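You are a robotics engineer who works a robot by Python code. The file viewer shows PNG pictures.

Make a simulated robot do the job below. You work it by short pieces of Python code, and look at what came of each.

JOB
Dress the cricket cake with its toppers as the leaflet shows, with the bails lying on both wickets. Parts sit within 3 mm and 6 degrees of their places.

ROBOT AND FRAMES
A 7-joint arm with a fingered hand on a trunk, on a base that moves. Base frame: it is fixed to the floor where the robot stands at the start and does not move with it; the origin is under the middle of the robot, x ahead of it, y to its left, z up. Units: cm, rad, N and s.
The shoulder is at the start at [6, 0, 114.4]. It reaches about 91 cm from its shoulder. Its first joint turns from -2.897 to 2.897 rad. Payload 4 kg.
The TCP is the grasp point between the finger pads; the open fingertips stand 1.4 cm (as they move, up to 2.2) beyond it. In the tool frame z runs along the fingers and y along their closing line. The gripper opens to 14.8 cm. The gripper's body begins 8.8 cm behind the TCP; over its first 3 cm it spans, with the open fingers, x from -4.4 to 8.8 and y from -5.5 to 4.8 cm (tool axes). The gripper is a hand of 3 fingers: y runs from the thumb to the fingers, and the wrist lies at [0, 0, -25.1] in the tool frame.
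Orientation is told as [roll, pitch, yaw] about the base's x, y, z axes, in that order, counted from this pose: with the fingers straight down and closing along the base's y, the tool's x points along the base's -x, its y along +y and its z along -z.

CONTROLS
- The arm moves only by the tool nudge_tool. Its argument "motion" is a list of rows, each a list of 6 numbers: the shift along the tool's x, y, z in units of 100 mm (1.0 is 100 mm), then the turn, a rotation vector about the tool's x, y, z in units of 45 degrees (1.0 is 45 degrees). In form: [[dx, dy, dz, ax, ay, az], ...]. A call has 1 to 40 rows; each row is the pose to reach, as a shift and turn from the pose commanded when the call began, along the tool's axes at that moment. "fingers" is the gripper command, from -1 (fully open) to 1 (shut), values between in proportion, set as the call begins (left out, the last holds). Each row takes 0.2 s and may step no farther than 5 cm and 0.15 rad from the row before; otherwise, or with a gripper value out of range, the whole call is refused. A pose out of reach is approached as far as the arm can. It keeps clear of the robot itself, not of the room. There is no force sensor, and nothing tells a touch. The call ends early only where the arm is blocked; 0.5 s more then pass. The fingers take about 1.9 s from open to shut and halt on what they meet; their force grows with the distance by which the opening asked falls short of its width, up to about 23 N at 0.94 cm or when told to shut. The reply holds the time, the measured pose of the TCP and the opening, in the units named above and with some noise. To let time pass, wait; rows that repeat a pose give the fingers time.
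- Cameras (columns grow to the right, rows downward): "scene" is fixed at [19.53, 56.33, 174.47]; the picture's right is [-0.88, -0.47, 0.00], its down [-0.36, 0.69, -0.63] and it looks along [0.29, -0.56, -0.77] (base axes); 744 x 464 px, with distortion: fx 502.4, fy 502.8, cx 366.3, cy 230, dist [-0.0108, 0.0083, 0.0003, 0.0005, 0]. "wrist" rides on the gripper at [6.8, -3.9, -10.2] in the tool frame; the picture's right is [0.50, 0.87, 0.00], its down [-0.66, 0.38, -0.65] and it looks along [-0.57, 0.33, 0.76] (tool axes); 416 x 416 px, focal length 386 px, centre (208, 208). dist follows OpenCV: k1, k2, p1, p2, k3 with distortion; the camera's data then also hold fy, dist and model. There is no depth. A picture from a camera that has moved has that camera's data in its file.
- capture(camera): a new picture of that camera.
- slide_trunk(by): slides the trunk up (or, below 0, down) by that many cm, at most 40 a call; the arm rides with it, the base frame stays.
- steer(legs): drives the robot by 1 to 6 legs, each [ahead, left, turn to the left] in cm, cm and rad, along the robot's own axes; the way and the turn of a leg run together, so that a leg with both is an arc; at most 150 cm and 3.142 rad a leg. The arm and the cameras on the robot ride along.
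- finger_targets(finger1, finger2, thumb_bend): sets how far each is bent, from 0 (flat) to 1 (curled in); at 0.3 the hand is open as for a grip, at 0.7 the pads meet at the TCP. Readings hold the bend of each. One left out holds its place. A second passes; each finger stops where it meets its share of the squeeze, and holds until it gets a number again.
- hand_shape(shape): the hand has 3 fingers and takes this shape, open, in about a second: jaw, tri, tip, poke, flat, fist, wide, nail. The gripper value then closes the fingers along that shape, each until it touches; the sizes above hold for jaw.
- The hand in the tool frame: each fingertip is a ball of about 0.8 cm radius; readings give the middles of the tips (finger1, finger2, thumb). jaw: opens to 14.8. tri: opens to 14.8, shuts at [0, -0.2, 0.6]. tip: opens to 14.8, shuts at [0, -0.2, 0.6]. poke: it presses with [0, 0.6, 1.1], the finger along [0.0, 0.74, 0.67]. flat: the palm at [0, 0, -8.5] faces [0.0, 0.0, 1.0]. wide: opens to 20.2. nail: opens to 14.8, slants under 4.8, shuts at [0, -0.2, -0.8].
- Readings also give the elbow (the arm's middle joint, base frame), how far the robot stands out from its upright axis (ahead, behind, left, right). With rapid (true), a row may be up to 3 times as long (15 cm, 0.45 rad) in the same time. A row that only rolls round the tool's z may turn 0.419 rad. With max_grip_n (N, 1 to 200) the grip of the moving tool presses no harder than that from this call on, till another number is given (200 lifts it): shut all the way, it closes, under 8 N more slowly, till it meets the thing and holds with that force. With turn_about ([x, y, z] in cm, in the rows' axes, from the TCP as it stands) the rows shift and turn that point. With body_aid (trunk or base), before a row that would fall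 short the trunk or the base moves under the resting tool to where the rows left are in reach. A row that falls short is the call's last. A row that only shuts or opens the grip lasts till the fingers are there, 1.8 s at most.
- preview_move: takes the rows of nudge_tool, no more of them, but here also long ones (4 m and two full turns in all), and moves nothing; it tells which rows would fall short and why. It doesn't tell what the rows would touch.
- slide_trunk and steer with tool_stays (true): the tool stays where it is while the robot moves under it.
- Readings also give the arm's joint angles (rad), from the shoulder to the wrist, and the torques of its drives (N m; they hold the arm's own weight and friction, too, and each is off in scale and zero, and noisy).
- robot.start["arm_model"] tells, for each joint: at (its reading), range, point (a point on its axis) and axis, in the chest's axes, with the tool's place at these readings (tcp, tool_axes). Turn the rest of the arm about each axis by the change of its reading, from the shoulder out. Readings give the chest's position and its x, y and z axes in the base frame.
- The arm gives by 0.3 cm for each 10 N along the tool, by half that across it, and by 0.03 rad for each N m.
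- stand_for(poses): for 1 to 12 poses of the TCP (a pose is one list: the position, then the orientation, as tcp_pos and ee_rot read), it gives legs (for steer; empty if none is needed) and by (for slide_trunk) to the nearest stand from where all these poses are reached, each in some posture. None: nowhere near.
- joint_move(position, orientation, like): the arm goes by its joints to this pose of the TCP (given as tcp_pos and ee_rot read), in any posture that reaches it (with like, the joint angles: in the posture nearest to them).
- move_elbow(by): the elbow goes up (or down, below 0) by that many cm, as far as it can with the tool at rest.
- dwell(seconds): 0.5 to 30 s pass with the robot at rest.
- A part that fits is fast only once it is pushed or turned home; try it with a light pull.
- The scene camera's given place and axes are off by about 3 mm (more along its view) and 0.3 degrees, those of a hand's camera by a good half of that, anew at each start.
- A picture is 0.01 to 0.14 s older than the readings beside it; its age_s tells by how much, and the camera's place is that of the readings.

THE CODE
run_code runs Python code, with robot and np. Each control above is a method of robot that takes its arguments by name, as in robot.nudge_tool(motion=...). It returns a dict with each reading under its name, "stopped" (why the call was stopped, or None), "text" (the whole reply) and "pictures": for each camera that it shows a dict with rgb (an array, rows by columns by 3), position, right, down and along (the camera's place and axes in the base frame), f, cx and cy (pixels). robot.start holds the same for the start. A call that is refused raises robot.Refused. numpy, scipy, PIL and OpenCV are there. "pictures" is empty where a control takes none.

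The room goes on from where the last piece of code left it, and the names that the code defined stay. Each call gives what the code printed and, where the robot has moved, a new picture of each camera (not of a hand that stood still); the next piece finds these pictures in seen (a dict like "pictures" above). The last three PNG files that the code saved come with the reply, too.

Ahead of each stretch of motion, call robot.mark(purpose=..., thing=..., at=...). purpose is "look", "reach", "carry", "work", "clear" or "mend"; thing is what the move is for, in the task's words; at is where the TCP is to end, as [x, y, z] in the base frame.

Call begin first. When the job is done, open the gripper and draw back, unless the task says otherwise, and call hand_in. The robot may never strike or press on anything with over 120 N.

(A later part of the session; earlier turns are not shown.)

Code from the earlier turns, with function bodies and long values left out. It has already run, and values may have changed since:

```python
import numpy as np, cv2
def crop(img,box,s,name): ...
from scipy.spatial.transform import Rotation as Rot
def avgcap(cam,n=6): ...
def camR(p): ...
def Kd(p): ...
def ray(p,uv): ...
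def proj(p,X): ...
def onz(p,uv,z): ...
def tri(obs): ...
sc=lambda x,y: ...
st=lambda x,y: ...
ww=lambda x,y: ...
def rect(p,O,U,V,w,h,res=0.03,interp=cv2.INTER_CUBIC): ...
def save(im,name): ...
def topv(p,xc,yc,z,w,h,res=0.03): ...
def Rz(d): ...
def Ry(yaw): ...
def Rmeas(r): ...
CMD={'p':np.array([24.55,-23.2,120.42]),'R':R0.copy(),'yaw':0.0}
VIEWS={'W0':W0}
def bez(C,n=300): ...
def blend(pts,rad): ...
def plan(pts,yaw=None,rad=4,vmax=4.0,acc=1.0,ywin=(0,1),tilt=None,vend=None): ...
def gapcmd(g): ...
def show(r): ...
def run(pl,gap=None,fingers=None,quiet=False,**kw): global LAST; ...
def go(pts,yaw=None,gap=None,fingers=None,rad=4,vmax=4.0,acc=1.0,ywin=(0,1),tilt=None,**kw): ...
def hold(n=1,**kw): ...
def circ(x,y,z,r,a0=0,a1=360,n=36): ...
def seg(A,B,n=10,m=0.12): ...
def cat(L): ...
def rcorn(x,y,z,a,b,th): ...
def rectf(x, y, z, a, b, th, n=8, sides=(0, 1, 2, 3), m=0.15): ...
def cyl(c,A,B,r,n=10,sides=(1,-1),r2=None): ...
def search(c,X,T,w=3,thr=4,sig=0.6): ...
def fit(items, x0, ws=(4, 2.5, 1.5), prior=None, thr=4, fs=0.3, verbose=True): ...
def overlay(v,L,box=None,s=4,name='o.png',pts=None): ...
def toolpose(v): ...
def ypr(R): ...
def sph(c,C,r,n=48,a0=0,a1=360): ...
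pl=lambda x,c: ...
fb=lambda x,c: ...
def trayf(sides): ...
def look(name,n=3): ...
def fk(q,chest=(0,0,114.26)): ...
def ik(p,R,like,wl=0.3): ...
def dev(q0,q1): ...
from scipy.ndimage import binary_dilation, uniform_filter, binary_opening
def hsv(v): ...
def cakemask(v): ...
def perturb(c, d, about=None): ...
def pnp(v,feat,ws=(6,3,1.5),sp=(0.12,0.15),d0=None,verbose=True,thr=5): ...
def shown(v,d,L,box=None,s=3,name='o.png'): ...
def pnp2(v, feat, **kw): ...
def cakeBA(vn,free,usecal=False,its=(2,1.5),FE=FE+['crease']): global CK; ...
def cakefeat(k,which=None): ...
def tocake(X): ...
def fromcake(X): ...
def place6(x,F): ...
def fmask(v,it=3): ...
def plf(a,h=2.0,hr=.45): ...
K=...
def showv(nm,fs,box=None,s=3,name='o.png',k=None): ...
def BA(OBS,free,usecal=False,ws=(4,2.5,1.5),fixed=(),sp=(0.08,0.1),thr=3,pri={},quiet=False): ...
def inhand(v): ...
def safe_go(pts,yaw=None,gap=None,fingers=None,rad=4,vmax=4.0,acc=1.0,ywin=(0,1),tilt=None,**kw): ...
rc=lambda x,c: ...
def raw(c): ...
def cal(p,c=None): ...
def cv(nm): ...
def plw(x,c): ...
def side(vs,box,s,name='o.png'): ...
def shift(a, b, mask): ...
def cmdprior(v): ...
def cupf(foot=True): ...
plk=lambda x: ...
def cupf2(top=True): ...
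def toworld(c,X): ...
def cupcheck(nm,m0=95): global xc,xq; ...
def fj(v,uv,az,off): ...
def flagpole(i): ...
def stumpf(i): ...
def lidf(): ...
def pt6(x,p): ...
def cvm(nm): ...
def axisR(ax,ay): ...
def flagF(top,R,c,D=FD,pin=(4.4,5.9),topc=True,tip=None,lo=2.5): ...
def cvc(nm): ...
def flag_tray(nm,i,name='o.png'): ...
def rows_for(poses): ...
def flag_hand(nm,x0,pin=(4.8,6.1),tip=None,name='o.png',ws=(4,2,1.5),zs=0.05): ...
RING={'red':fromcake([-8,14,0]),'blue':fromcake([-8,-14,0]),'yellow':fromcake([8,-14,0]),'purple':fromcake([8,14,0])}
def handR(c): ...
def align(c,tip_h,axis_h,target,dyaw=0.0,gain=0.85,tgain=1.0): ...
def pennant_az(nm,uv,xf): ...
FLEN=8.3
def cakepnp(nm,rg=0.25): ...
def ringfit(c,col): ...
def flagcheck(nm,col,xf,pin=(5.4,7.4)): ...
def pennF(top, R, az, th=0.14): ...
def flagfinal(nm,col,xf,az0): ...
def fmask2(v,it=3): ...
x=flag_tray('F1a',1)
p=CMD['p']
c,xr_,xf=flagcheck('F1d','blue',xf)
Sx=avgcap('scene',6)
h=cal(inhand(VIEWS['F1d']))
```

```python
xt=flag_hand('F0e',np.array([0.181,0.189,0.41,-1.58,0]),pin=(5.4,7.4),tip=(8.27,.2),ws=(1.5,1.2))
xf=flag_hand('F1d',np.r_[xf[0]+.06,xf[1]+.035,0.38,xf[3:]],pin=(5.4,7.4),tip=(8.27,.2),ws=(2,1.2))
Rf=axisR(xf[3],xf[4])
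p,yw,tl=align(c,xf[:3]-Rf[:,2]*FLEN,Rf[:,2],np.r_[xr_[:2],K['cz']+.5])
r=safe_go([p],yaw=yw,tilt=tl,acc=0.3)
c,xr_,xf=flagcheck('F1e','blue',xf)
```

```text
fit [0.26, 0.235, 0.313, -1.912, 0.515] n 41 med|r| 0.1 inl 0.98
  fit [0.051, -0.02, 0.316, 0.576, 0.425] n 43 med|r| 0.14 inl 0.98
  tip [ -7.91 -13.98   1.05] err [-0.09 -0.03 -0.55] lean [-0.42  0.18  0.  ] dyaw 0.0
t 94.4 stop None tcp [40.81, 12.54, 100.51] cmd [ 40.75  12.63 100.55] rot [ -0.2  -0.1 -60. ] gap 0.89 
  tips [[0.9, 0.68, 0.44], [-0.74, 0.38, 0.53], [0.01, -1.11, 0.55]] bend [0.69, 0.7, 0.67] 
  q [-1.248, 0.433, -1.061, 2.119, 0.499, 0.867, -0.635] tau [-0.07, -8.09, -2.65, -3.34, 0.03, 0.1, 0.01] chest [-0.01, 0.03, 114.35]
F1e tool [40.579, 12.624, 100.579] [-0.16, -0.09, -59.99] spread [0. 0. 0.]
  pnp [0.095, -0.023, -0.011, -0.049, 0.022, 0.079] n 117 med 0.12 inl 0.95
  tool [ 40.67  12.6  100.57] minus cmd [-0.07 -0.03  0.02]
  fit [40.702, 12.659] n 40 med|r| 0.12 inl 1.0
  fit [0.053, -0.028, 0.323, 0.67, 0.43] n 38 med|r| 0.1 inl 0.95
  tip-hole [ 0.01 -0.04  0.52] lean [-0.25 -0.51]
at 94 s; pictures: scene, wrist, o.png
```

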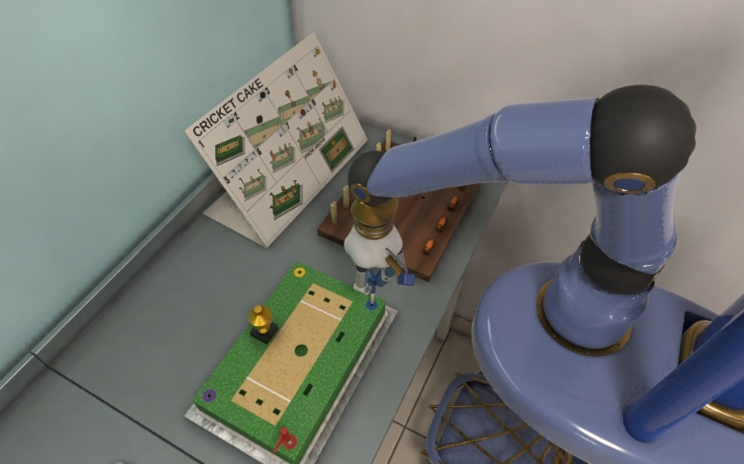

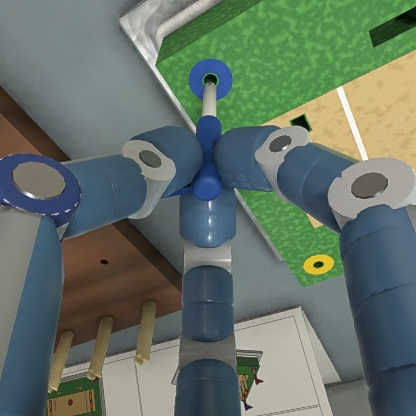

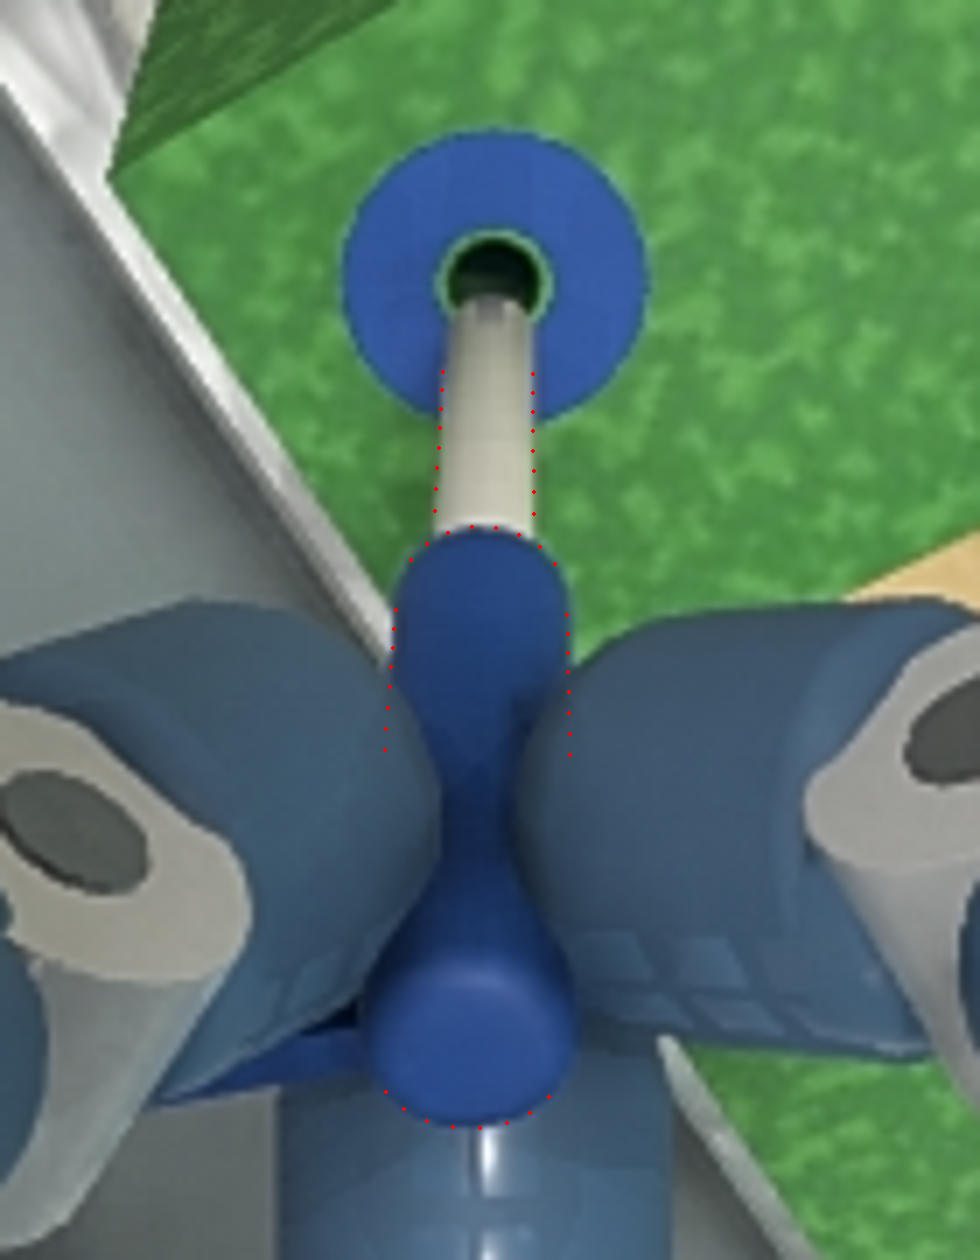

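```python
robot.mark(purpose='work',thing='blue flag',at=[40.75,12.66,97.95])
p=CMD['p']+[-.01,.035,0]
r=safe_go([p+[0,0,-.2],p+[0,0,-2.62]],acc=0.15,vmax=0.35,rad=.1)
c,xr_,xf2=flagcheck('F1f','blue',xf,pin=(5.1,5.7))
```

```text
t 96.7 stop None tcp [40.68, 12.7, 97.95] cmd [40.74 12.67 97.93] rot [ -0.1  -0.1 -60. ] gap 0.87 
  tips [[0.89, 0.51, 0.45], [-0.8, 0.51, 0.53], [0.01, -1.11, 0.55]] bend [0.69, 0.7, 0.67] 
  q [-1.185, 0.48, -0.99, 2.145, 0.564, 0.805, -0.686] tau [-0.06, -8.3, -2.69, -2.93, -0.13, 0.22, 0.09] chest [-0.03, 0.02, 114.35]
F1f tool [40.515, 12.755, 97.97] [-0.19, -0.02, -60.04] spread [0. 0. 0.]
  pnp [0.135, -0.077, -0.048, -0.012, -0.205, 0.13] n 110 med 0.12 inl 0.89
  tool [40.65 12.68 97.92] minus cmd [-0.09  0.01 -0.01]
  fit [40.702, 12.668] n 40 med|r| 0.08 inl 1.0
  fit [0.055, -0.039, 0.326, 1.028, -0.06] n 37 med|r| 0.1 inl 0.95
  tip-hole [ 0.08 -0.01 -2.13] lean [-0.97 -0.34]
at 97 s; pictures: scene, wrist, o.png
```

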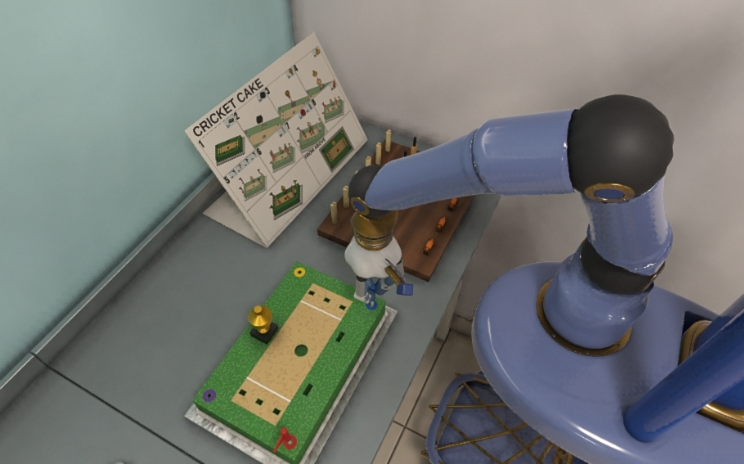

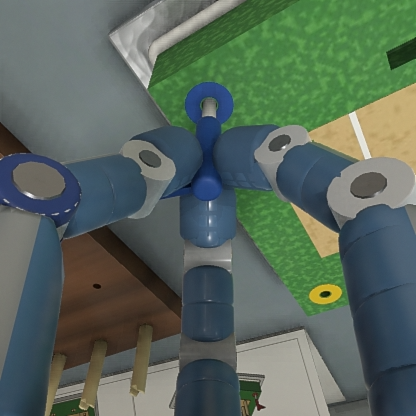

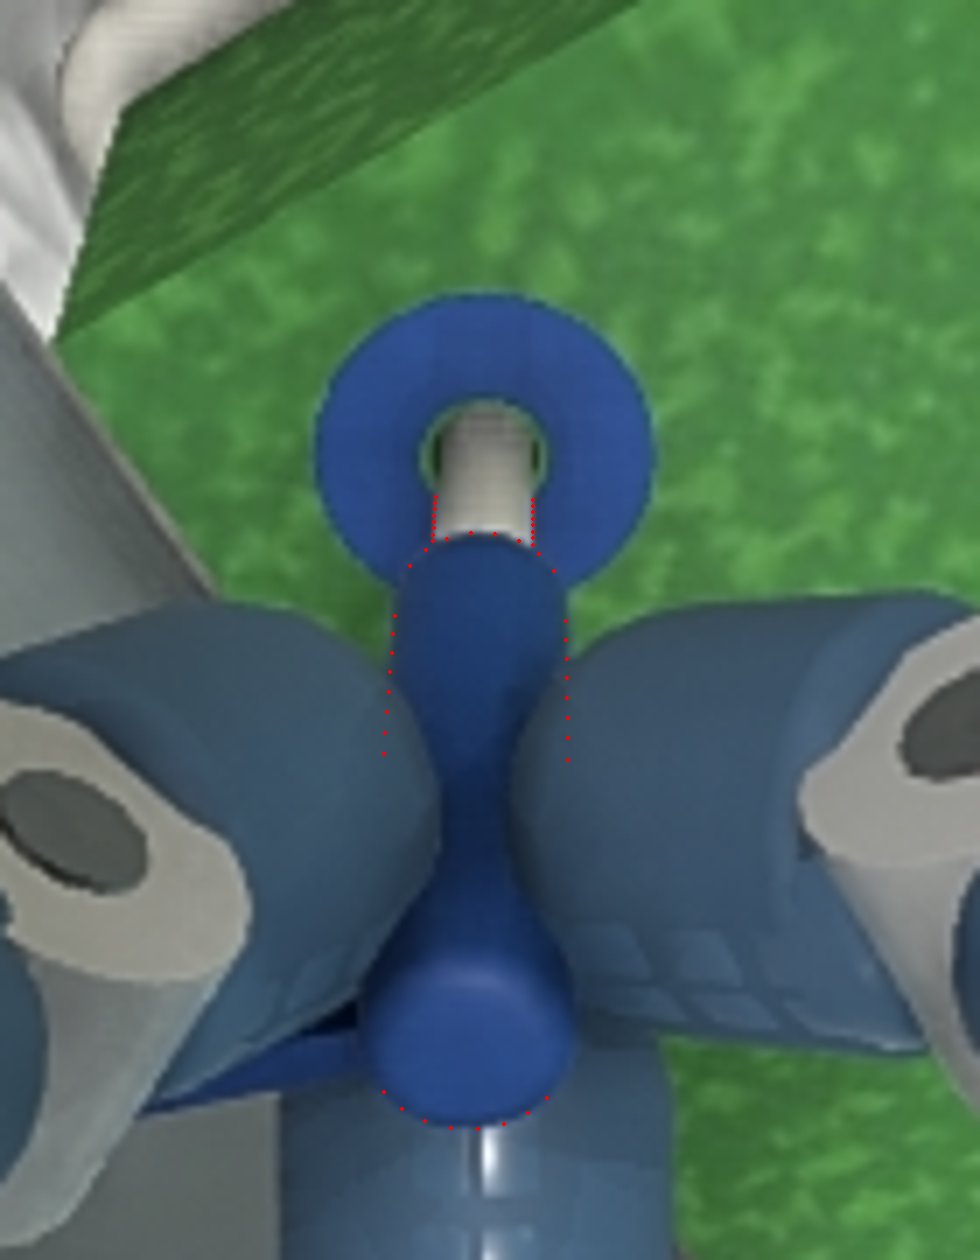

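```python
r=safe_go([CMD['p']+[0,0,-.2]],acc=0.15,vmax=0.3)
look('F1g'); c=cakepnp('F1g')
if c['tp'][2]-CMD['p'][2]>0.1:
    robot.mark(purpose='clear',thing='blue flag',at=CMD['p'].tolist())
    r=hold(1,gap=2.6)
    xb0=flagfinal('F1j','blue',xf2,-90)
```

```text
t 97.3 stop None tcp [40.68, 12.72, 97.91] cmd [40.74 12.67 97.73] rot [ -0.1  -0.1 -60. ] gap 0.87 
  tips [[0.89, 0.51, 0.45], [-0.8, 0.51, 0.53], [0.01, -1.11, 0.55]] bend [0.69, 0.7, 0.67] 
  q [-1.183, 0.482, -0.988, 2.145, 0.565, 0.803, -0.686] tau [-0.22, -7.62, -2.07, -1.99, 0.02, 0.19, 0.05] chest [-0.05, 0.01, 114.36]
F1g tool [40.521, 12.771, 97.942] [-0.15, -0.02, -60.03] spread [0. 0. 0.]
  pnp [0.133, -0.078, -0.036, -0.009, -0.146, 0.124] n 110 med 0.11 inl 0.88
  tool [40.65 12.69 97.91] minus cmd [-0.08  0.02  0.17]
t 98.5 stop None tcp [40.74, 12.64, 97.75] cmd [40.74 12.67 97.73] rot [ -0.1  -0.1 -60. ] gap 2.64 
  tips [[1.8, 1.01, 0.51], [-1.8, 0.98, 0.6], [0.04, -1.95, 0.54]] bend [0.64, 0.64, 0.63] 
  q [-1.178, 0.485, -0.983, 2.145, 0.569, 0.799, -0.691] tau [0.0, -8.13, -2.56, -3.06, 0.07, 0.04, 0.1] chest [-0.02, 0.02, 114.35]
F1j tool [40.74, 12.8, 97.884] [-0.09, 0.0, -60.02] spread [0. 0. 0.]
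  pnp [-0.05, -0.154, -0.161, -0.097, -0.049, 0.141] n 116 med 0.14 inl 0.93
  tool [40.69 12.65 97.72] minus cmd [-0.05 -0.02 -0.01]
  fit [40.602, 12.304, 98.554, 2.715, -1.01] n 46 med|r| 0.19 inl 0.98
  top rel ring [-0.1  -0.36  6.48] lean [ 2.71 -1.01]
at 99 s; pictures: scene, wrist, o.png
```

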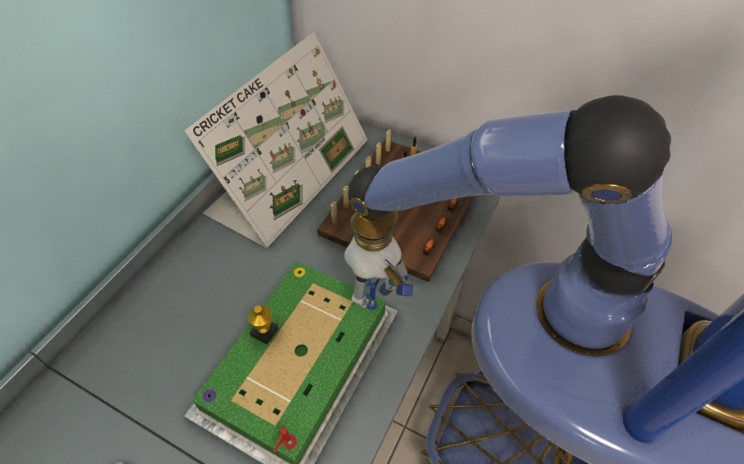

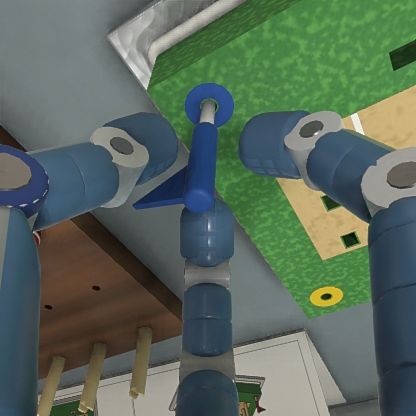

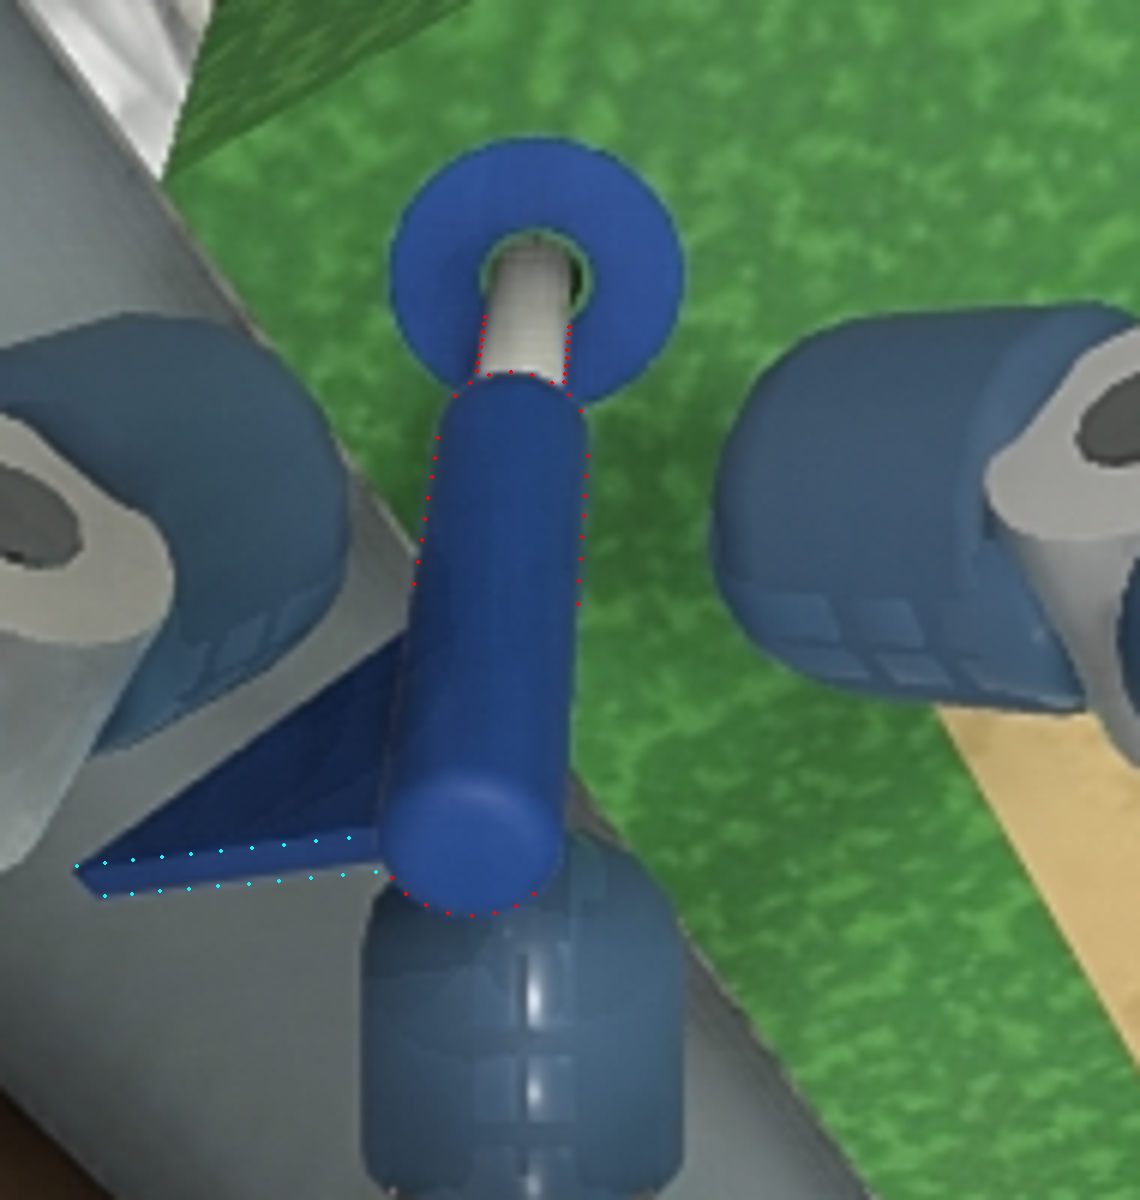

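```python
robot.mark(purpose='reach',thing='yellow flag',at=[51.78,-15.15,94.35])
p=CMD['p']
r=safe_go([[p[0],p[1],102.5],[51.8,-15.18,101.5],[51.8,-15.18,97.3]],yaw=-60,tilt=[0,0,0],rad=[2.2,3.8],ywin=(.1,.9))
look('F2a'); x=flag_tray('F2a',2); hole=x[:2]-axisR(x[2],x[3])[:2,2]*6.5; print('hole',hole)
```

```text
t 101.7 stop None tcp [51.89, -15.33, 97.23] cmd [ 51.8  -15.18  97.3 ] rot [ -0.2   0.  -60. ] gap 2.69 
  tips [[1.8, 1.01, 0.51], [-1.82, 1.15, 0.52], [-0.06, -2.13, 0.59]] bend [0.63, 0.63, 0.63] 
  q [-0.288, 0.756, -0.869, 1.7, 0.665, 1.009, -1.344] tau [-0.39, -13.01, -4.45, -3.03, -0.03, 0.15, 0.05] chest [0.08, -0.01, 114.24]
F2a tool [51.891, -15.246, 97.308] [-0.28, -0.05, -59.94] spread [0. 0. 0.]
  fit [51.865, -15.41, 1.95, 1.404] n 46 med|r| 0.21 inl 0.91
hole [ 51.71 -15.19]
at 102 s; pictures: scene, wrist, o.png
```

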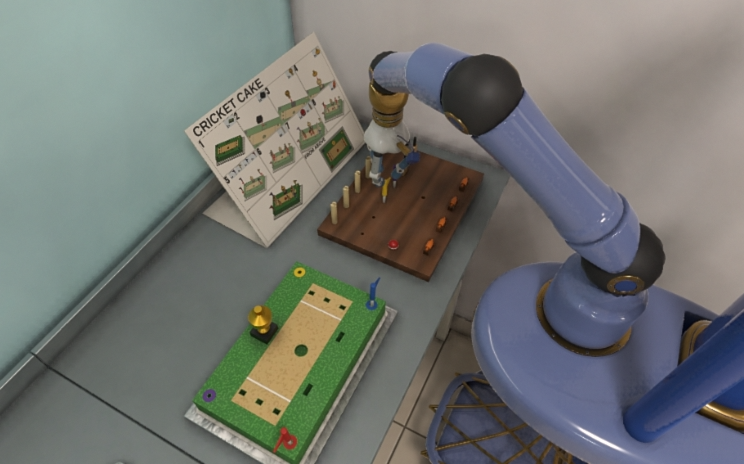

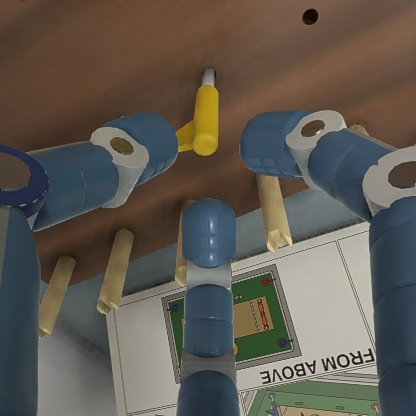

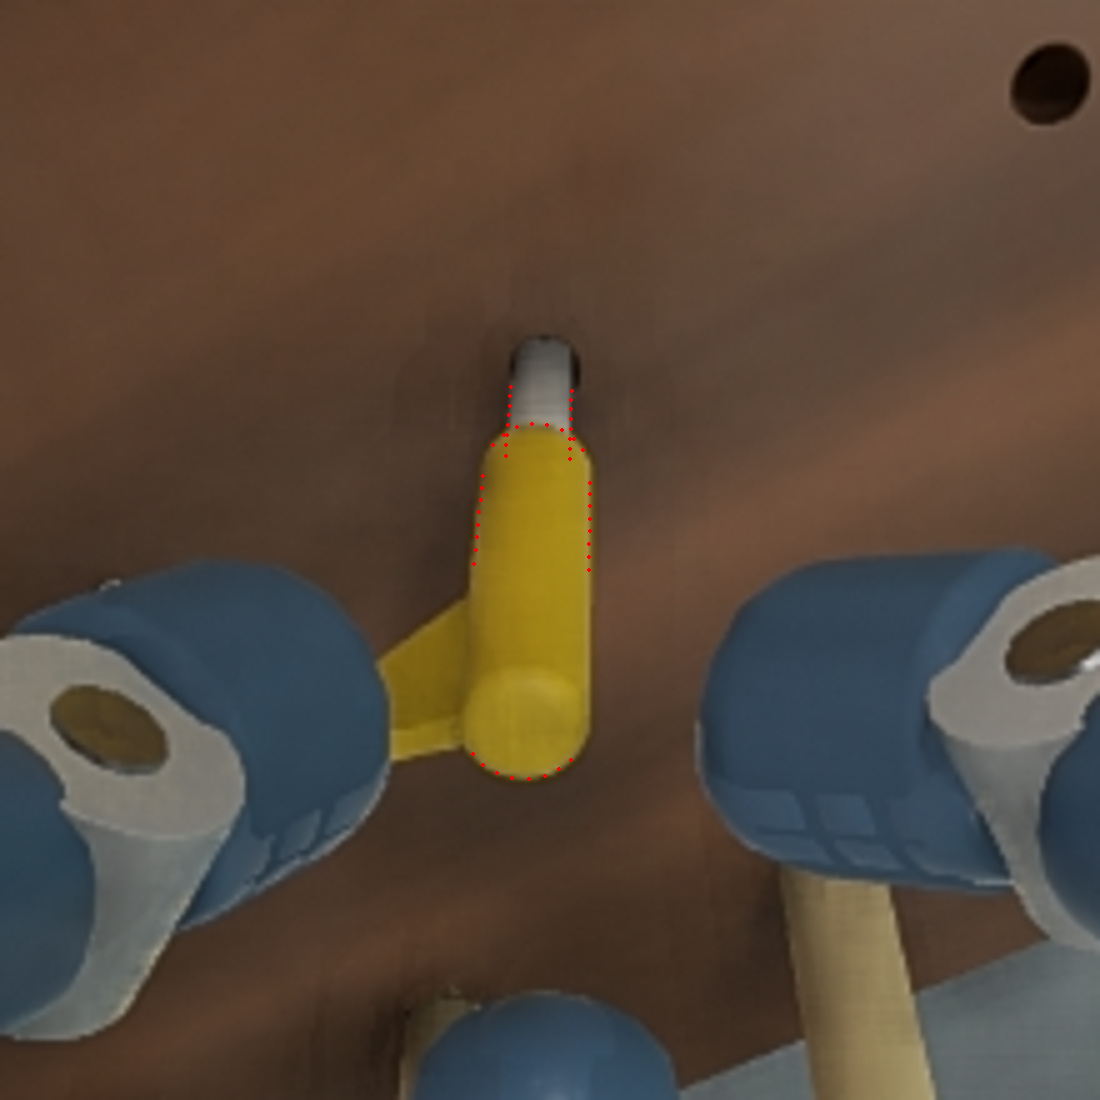

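```python
r=safe_go([[hole[0]+.04,hole[1]+.04,94.35]],acc=0.5,quiet=True)
r=hold(1,fingers=1.0,max_grip_n=12)
look('F2c'); xf=flag_hand('F2c',[0.0,-0.08,0.45,0.5,0])
```

```text
t 104.3 stop None tcp [51.77, -15.22, 94.14] cmd [ 51.75 -15.15  94.35] rot [ -0.1  -0.1 -60. ] gap 0.54 
  tips [[1.08, 0.56, 0.64], [-0.99, 0.63, 0.53], [-0.1, -0.95, 0.61]] bend [0.68, 0.68, 0.69] 
  q [-0.264, 0.794, -0.824, 1.724, 0.7, 0.944, -1.367] tau [0.13, -12.64, -4.05, -3.06, 0.02, 0.04, 0.03] chest [0.08, -0.01, 114.24]
F2c tool [51.741, -15.075, 94.417] [-0.12, -0.13, -59.96] spread [0. 0. 0.]
  fit [-0.075, 0.264, 0.45, -2.525, -0.372] n 37 med|r| 0.23 inl 0.95
at 104 s; pictures: scene, wrist, o.png
```

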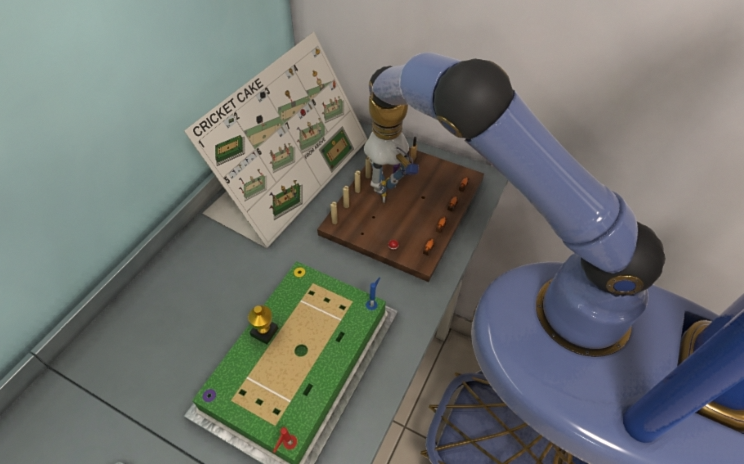

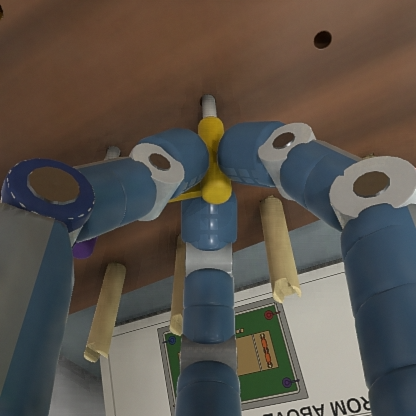

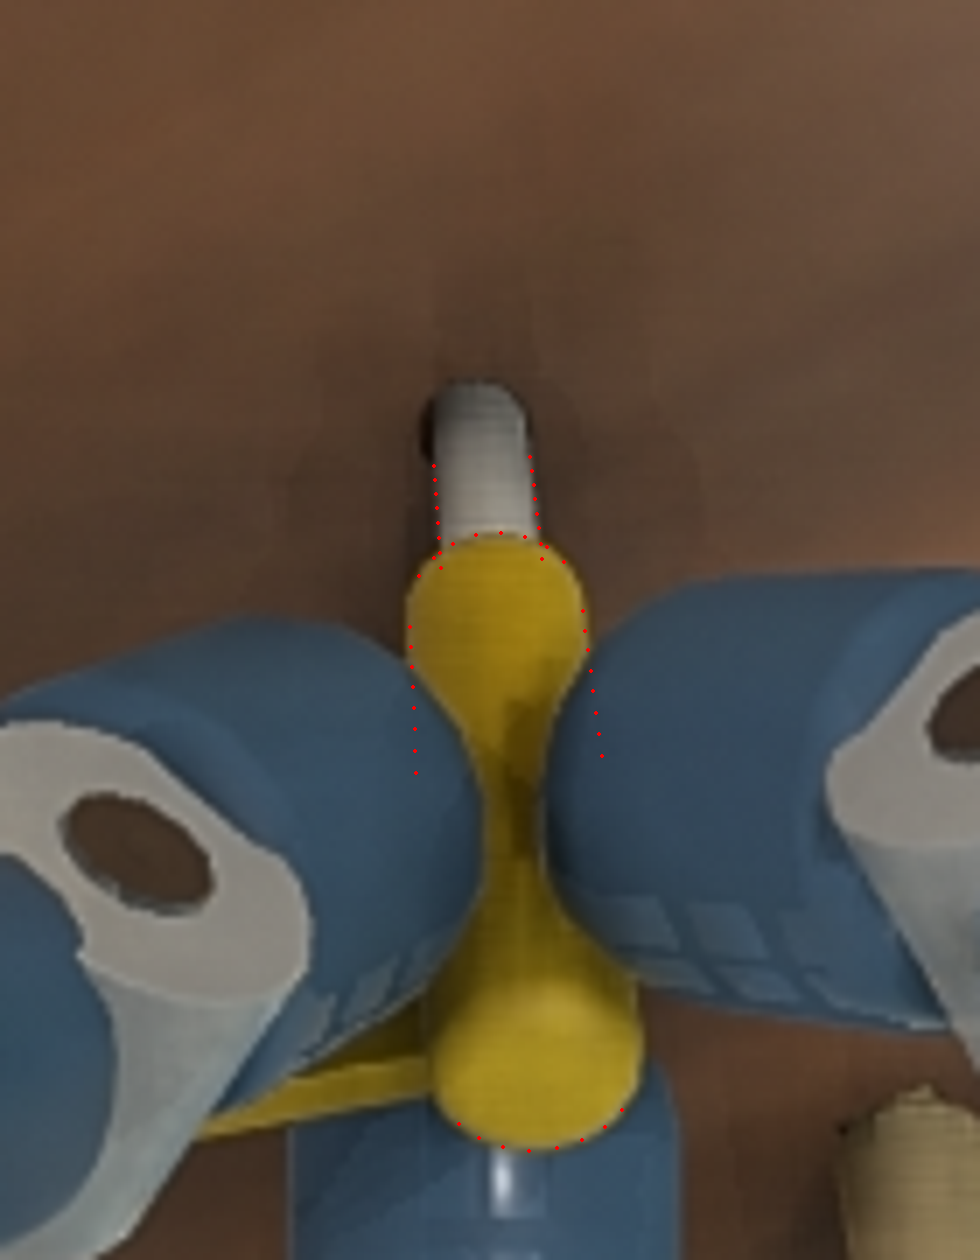

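```python
def preplace(xf,L,yaw,target,h,tg=0.8,off=np.array([-.05,.04,.02])):
    Rf=axisR(xf[3],xf[4]); a=Rz(yaw)@Rf[:,2]; w=np.cross(a,[0,0,1.])*tg
    if np.linalg.norm(w)<np.radians(.6): w=np.zeros(3)
    tip=Rot.from_rotvec(w).as_matrix()@Rz(yaw)@(xf[:3]-Rf[:,2]*L)
    return np.array(target)+[0,0,h]-tip-off,w
q,w=preplace(xf,FLEN,-60,RING['yellow'],1.1); print(q,np.degrees(w))
robot.mark(purpose='carry',thing='yellow flag',at=[q[0],q[1],97.9])
p=CMD['p']
r=safe_go([[p[0],p[1],103.3],[q[0],q[1],103.3],q],tilt=w,rad=[4.5,2.1],ywin=(.15,.9))
look('F2d'); c=cakepnp('F2d'); xr_=ringfit(c,'yellow'); xf=flag_hand('F2d',xf,pin=(5.4,7.4),ws=(5,2.5,1.5))
Rf=axisR(xf[3],xf[4]); p,yw,tl=align(c,xf[:3]-Rf[:,2]*FLEN,Rf[:,2],np.r_[xr_[:2],K['cz']+.5])
h=cal(inhand(VIEWS['F2d'])); h['done']=True; overlay(h,[pennF(xf[:3],axisR(xf[3],xf[4]),-30)],(130,150,240,220),10,'o2.png')
```

```text
[ 56.63  12.51 101.  ] [ 1.27 -1.6   0.  ]
t 107.6 stop None tcp [56.63, 12.51, 101.0] cmd [ 56.63  12.51 101.  ] rot [  1.8   0.1 -60. ] gap 0.76 
  tips [[0.93, 0.59, 0.43], [-0.95, 0.62, 0.54], [0.0, -0.78, 0.53]] bend [0.69, 0.69, 0.69] 
  q [-0.805, 0.777, -0.883, 1.529, 0.663, 1.121, -0.74] tau [-0.31, -12.92, -4.18, -3.4, 0.14, 0.04, 0.08] chest [0.12, 0.0, 114.39]
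F2d tool [56.5, 12.541, 101.054] [1.81, 0.29, -60.11] spread [0. 0. 0.]
  pnp [0.083, -0.04, 0.02, -0.005, 0.008, 0.035] n 51 med 0.1 inl 0.98
  tool [ 56.58  12.5  101.07] minus cmd [-0.05 -0.01  0.08]
  fit [56.701, 12.692] n 40 med|r| 0.11 inl 1.0
  fit [0.049, 0.301, 0.443, -2.523, 0.501] n 35 med|r| 0.15 inl 1.0
  tip [  8.01 -14.05   1.15] err [-0.01  0.04 -0.65] lean [-0.32 -1.02  0.  ] dyaw 0.0
at 108 s; pictures: scene, wrist, o.png, o2.png
```

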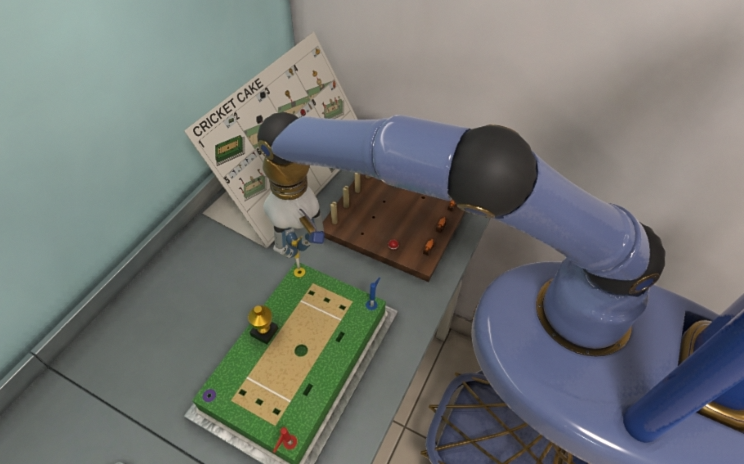

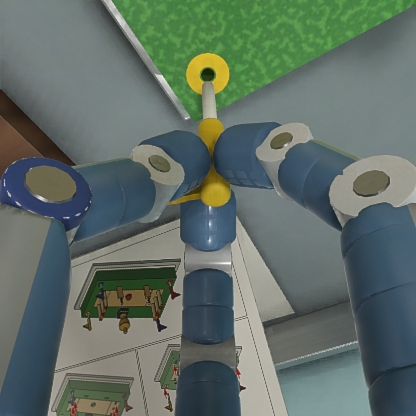

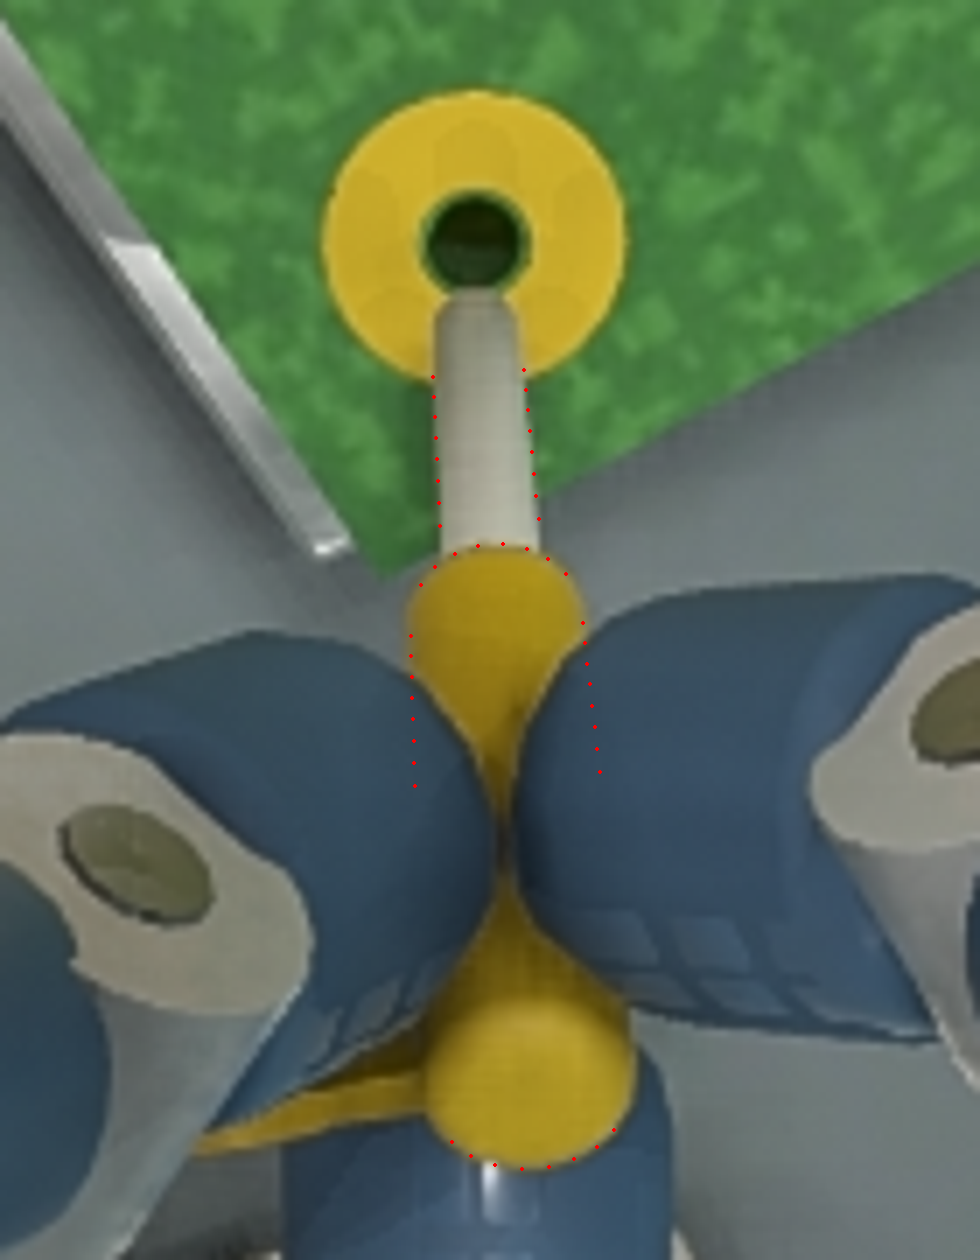

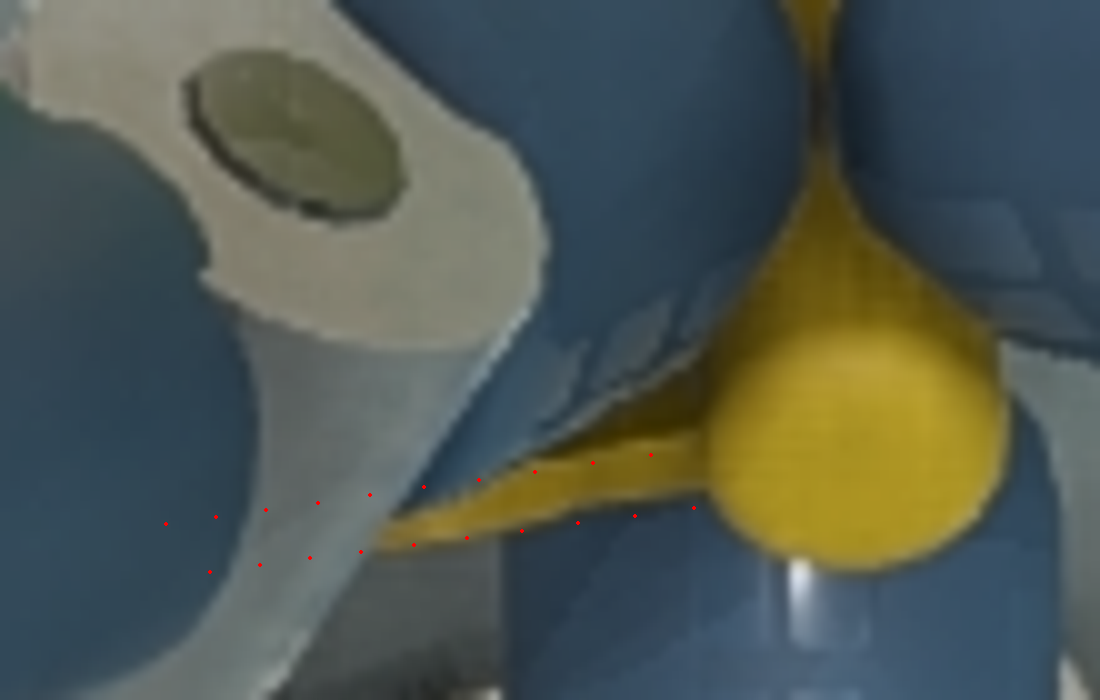

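```python
robot.mark(purpose='work',thing='yellow flag',at=[56.62,12.55,97.8])
p=CMD['p']+[-.01,.04,0]
r=safe_go([p+[0,0,-.3],p+[0,0,-1.55]],acc=0.15,vmax=0.35,rad=.1)
c,xr_,xf2=flagcheck('F2e','yellow',xf,pin=(5.4,7.0))
lag=c['tp'][2]-CMD['p'][2]; print(lag)
if lag<0.14 and np.linalg.norm(xf2[:2]-xf[:2])<0.1:
    r=safe_go([[p[0],p[1],97.72]],acc=0.15,vmax=0.35)
    c,xr_,xf2=flagcheck('F2f','yellow',xf2,pin=(5.1,5.7))
crop(VIEWS['F2d']['rgb'][::-1,::-1].copy(),(220,60,350,170),10,'o2.png')
```

```text
t 109.1 stop None tcp [56.6, 12.45, 99.46] cmd [56.62 12.55 99.45] rot [  1.9   0.1 -60. ] gap 0.77 
  tips [[0.93, 0.59, 0.43], [-0.95, 0.62, 0.54], [0.0, -0.78, 0.53]] bend [0.69, 0.69, 0.69] 
  q [-0.798, 0.792, -0.864, 1.545, 0.675, 1.089, -0.749] tau [0.05, -13.01, -3.9, -3.35, 0.14, 0.03, 0.02] chest [0.12, 0.0, 114.39]
F2e tool [56.581, 12.617, 99.434] [1.83, 0.13, -60.04] spread [0. 0. 0.]
  pnp [0.002, 0.014, 0.15, 0.037, 0.014, 0.001] n 48 med 0.1 inl 1.0
  tool [56.58 12.63 99.58] minus cmd [-0.04  0.08  0.14]
  fit [56.707, 12.691] n 40 med|r| 0.13 inl 1.0
  fit [0.048, 0.312, 0.447, -2.664, 0.298] n 34 med|r| 0.07 inl 0.97
  tip-hole [ 0.02  0.05 -0.34] lean [0.95 0.  ]
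0.13681343690262793
t 110.9 stop None tcp [56.64, 12.46, 97.95] cmd [56.62 12.55 97.72] rot [  1.9   0.1 -60. ] gap 0.79 
  tips [[0.93, 0.59, 0.43], [-0.95, 0.62, 0.54], [0.0, -0.78, 0.53]] bend [0.69, 0.69, 0.69] 
  q [-0.785, 0.813, -0.841, 1.56, 0.691, 1.052, -0.763] tau [0.22, -11.29, -2.73, -1.93, 0.04, 0.03, 0.0] chest [0.09, 0.0, 114.4]
F2f tool [56.574, 12.526, 97.92] [1.87, 0.11, -60.13] spread [0. 0. 0.]
  pnp [-0.006, -0.0, 0.06, 0.018, 0.036, 0.048] n 45 med 0.12 inl 0.98
  tool [56.57 12.53 97.98] minus cmd [-0.06 -0.03  0.26]
  fit [56.705, 12.687] n 40 med|r| 0.14 inl 1.0
  fit [0.088, 0.337, 0.461, -2.833, 1.092] n 35 med|r| 0.15 inl 0.83
  tip-hole [-0.03  0.01 -1.92] lean [ 1.47 -0.57]
at 111 s; pictures: scene, wrist, o.png, o2.png
```

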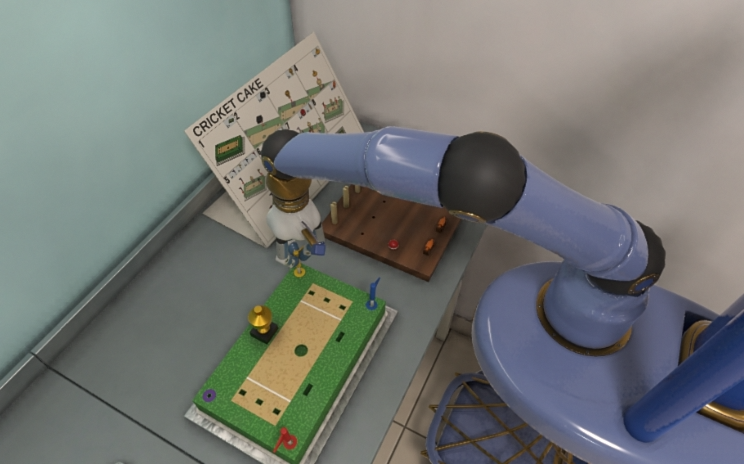

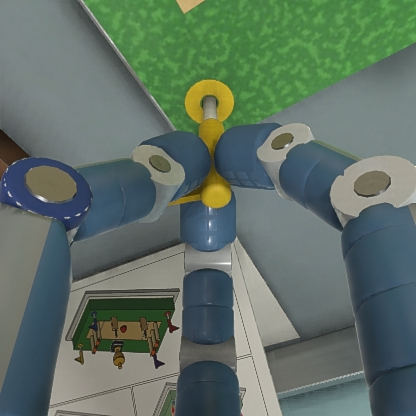

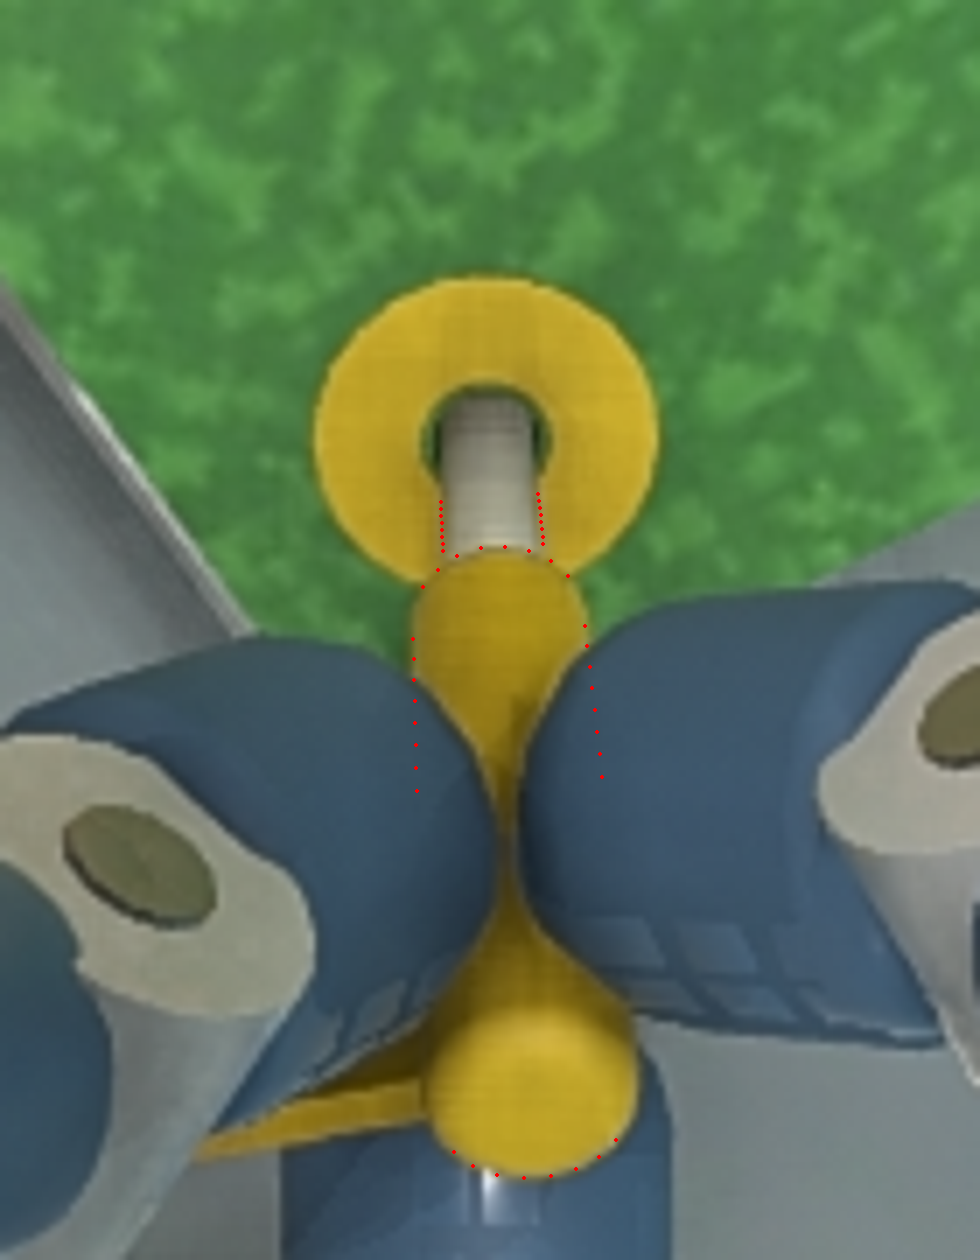

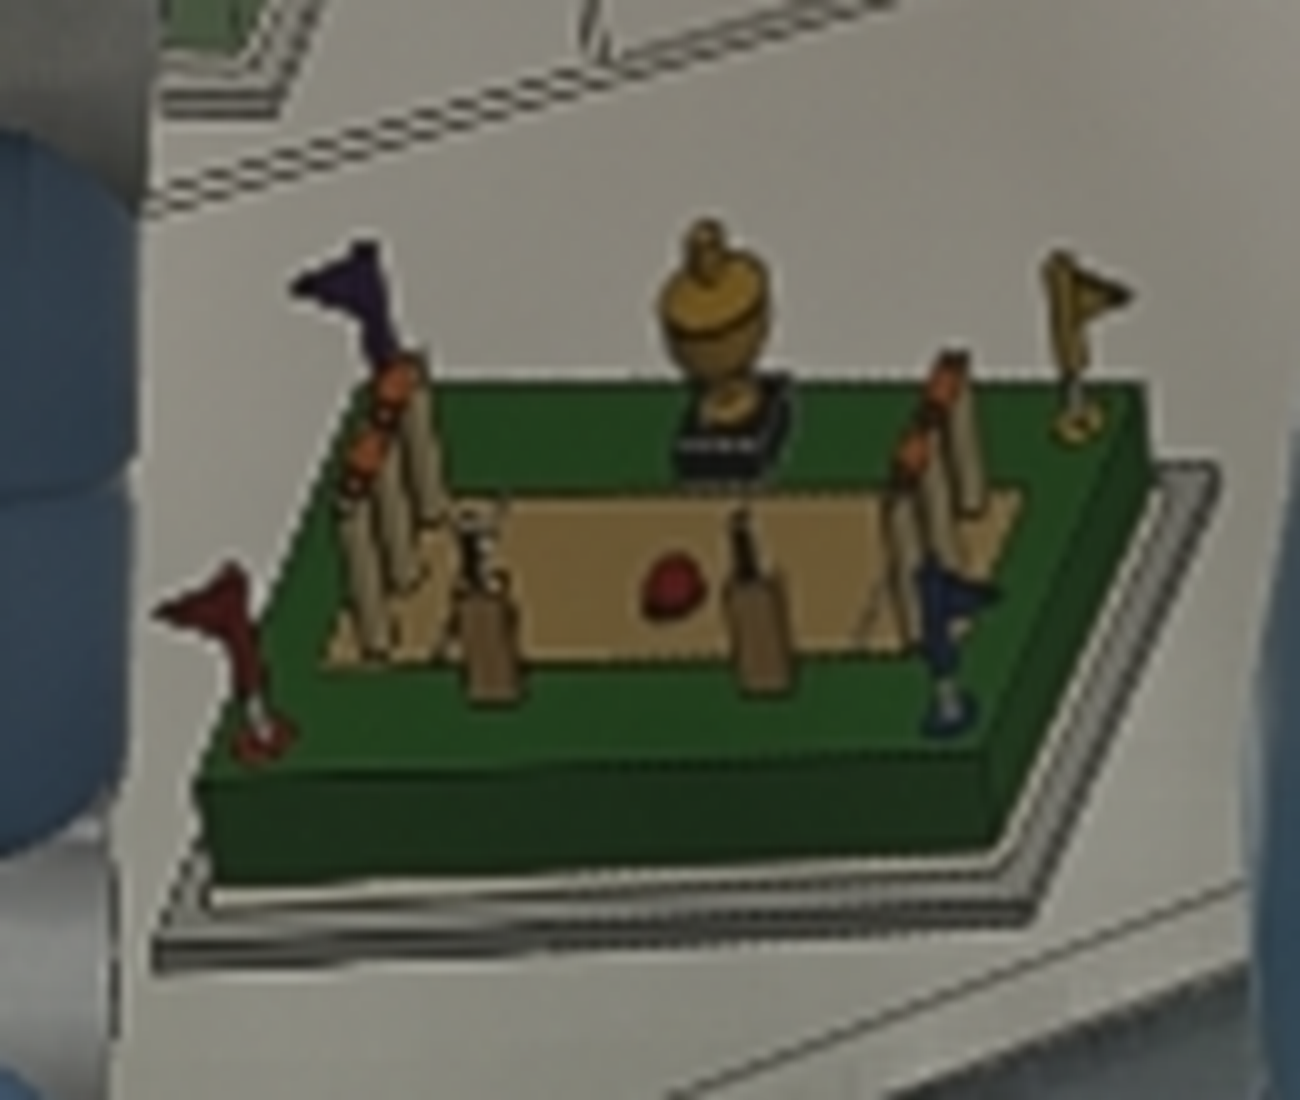

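```python
robot.mark(purpose='clear',thing='yellow flag',at=CMD['p'].tolist())
r=hold(1,gap=2.6)
xy0=flagfinal('F2j','yellow',xf2,-90)
for z in (97.8,100,101,102,103):
    tx=robot.preview_move(motion=rows_for([([56.6,30,z],Ry(-20)),([56.6,40.65,z],Ry(0))]))['text']; print(z,tx.split('\n')[0])
for uv in [(428,440),(440,400),(460,378),(472,340),(480,305)]:
    print(uv,[np.round(onz(cv('S0'),uv,z)[:2]) for z in (20,40,60,80,95)])
```

```text
t 112.3 stop None tcp [56.58, 12.48, 97.61] cmd [56.62 12.55 97.72] rot [  1.8   0.1 -60. ] gap 2.51 
  tips [[1.9, 1.01, 0.69], [-1.86, 1.05, 0.58], [-0.05, -2.11, 0.65]] bend [0.63, 0.63, 0.63] 
  q [-0.784, 0.815, -0.84, 1.56, 0.693, 1.049, -0.763] tau [0.0, -13.71, -4.47, -3.5, -0.01, 0.14, 0.07] chest [0.12, 0.01, 114.39]
F2j tool [56.435, 12.566, 97.714] [1.77, 0.18, -60.07] spread [0. 0. 0.]
  pnp [0.145, -0.021, 0.056, 0.011, 0.023, 0.026] n 46 med 0.15 inl 1.0
  tool [56.58 12.54 97.77] minus cmd [-0.04 -0.01  0.05]
  fit [56.439, 12.62, 98.828, 0.509, -1.516] n 46 med|r| 0.11 inl 0.87
  top rel ring [-0.26 -0.07  6.75] lean [ 0.51 -1.52]
97.8 every row is in reach
100 every row is in reach
101 every row is in reach
102 every row is in reach
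103 every row is in reach
(428, 440) [array([24.,  7.]), array([23., 14.]), array([23., 20.]), array([22., 26.]), array([22., 31.])]
(440, 400) [array([25., -5.]), array([24.,  3.]), array([24., 11.]), array([23., 19.]), array([22., 25.])]
(460, 378) [array([ 22., -15.]), array([22., -6.]), array([21.,  3.]), array([21., 13.]), array([21., 20.])]
(472, 340) [array([ 23., -29.]), array([ 23., -18.]), array([22., -7.]), array([22.,  4.]), array([21., 12.])]
(480, 305) [array([ 26., -44.]), array([ 25., -31.]), array([ 24., -18.]), array([23., -5.]), array([23.,  5.])]
at 112 s; pictures: scene, wrist, o.png
```

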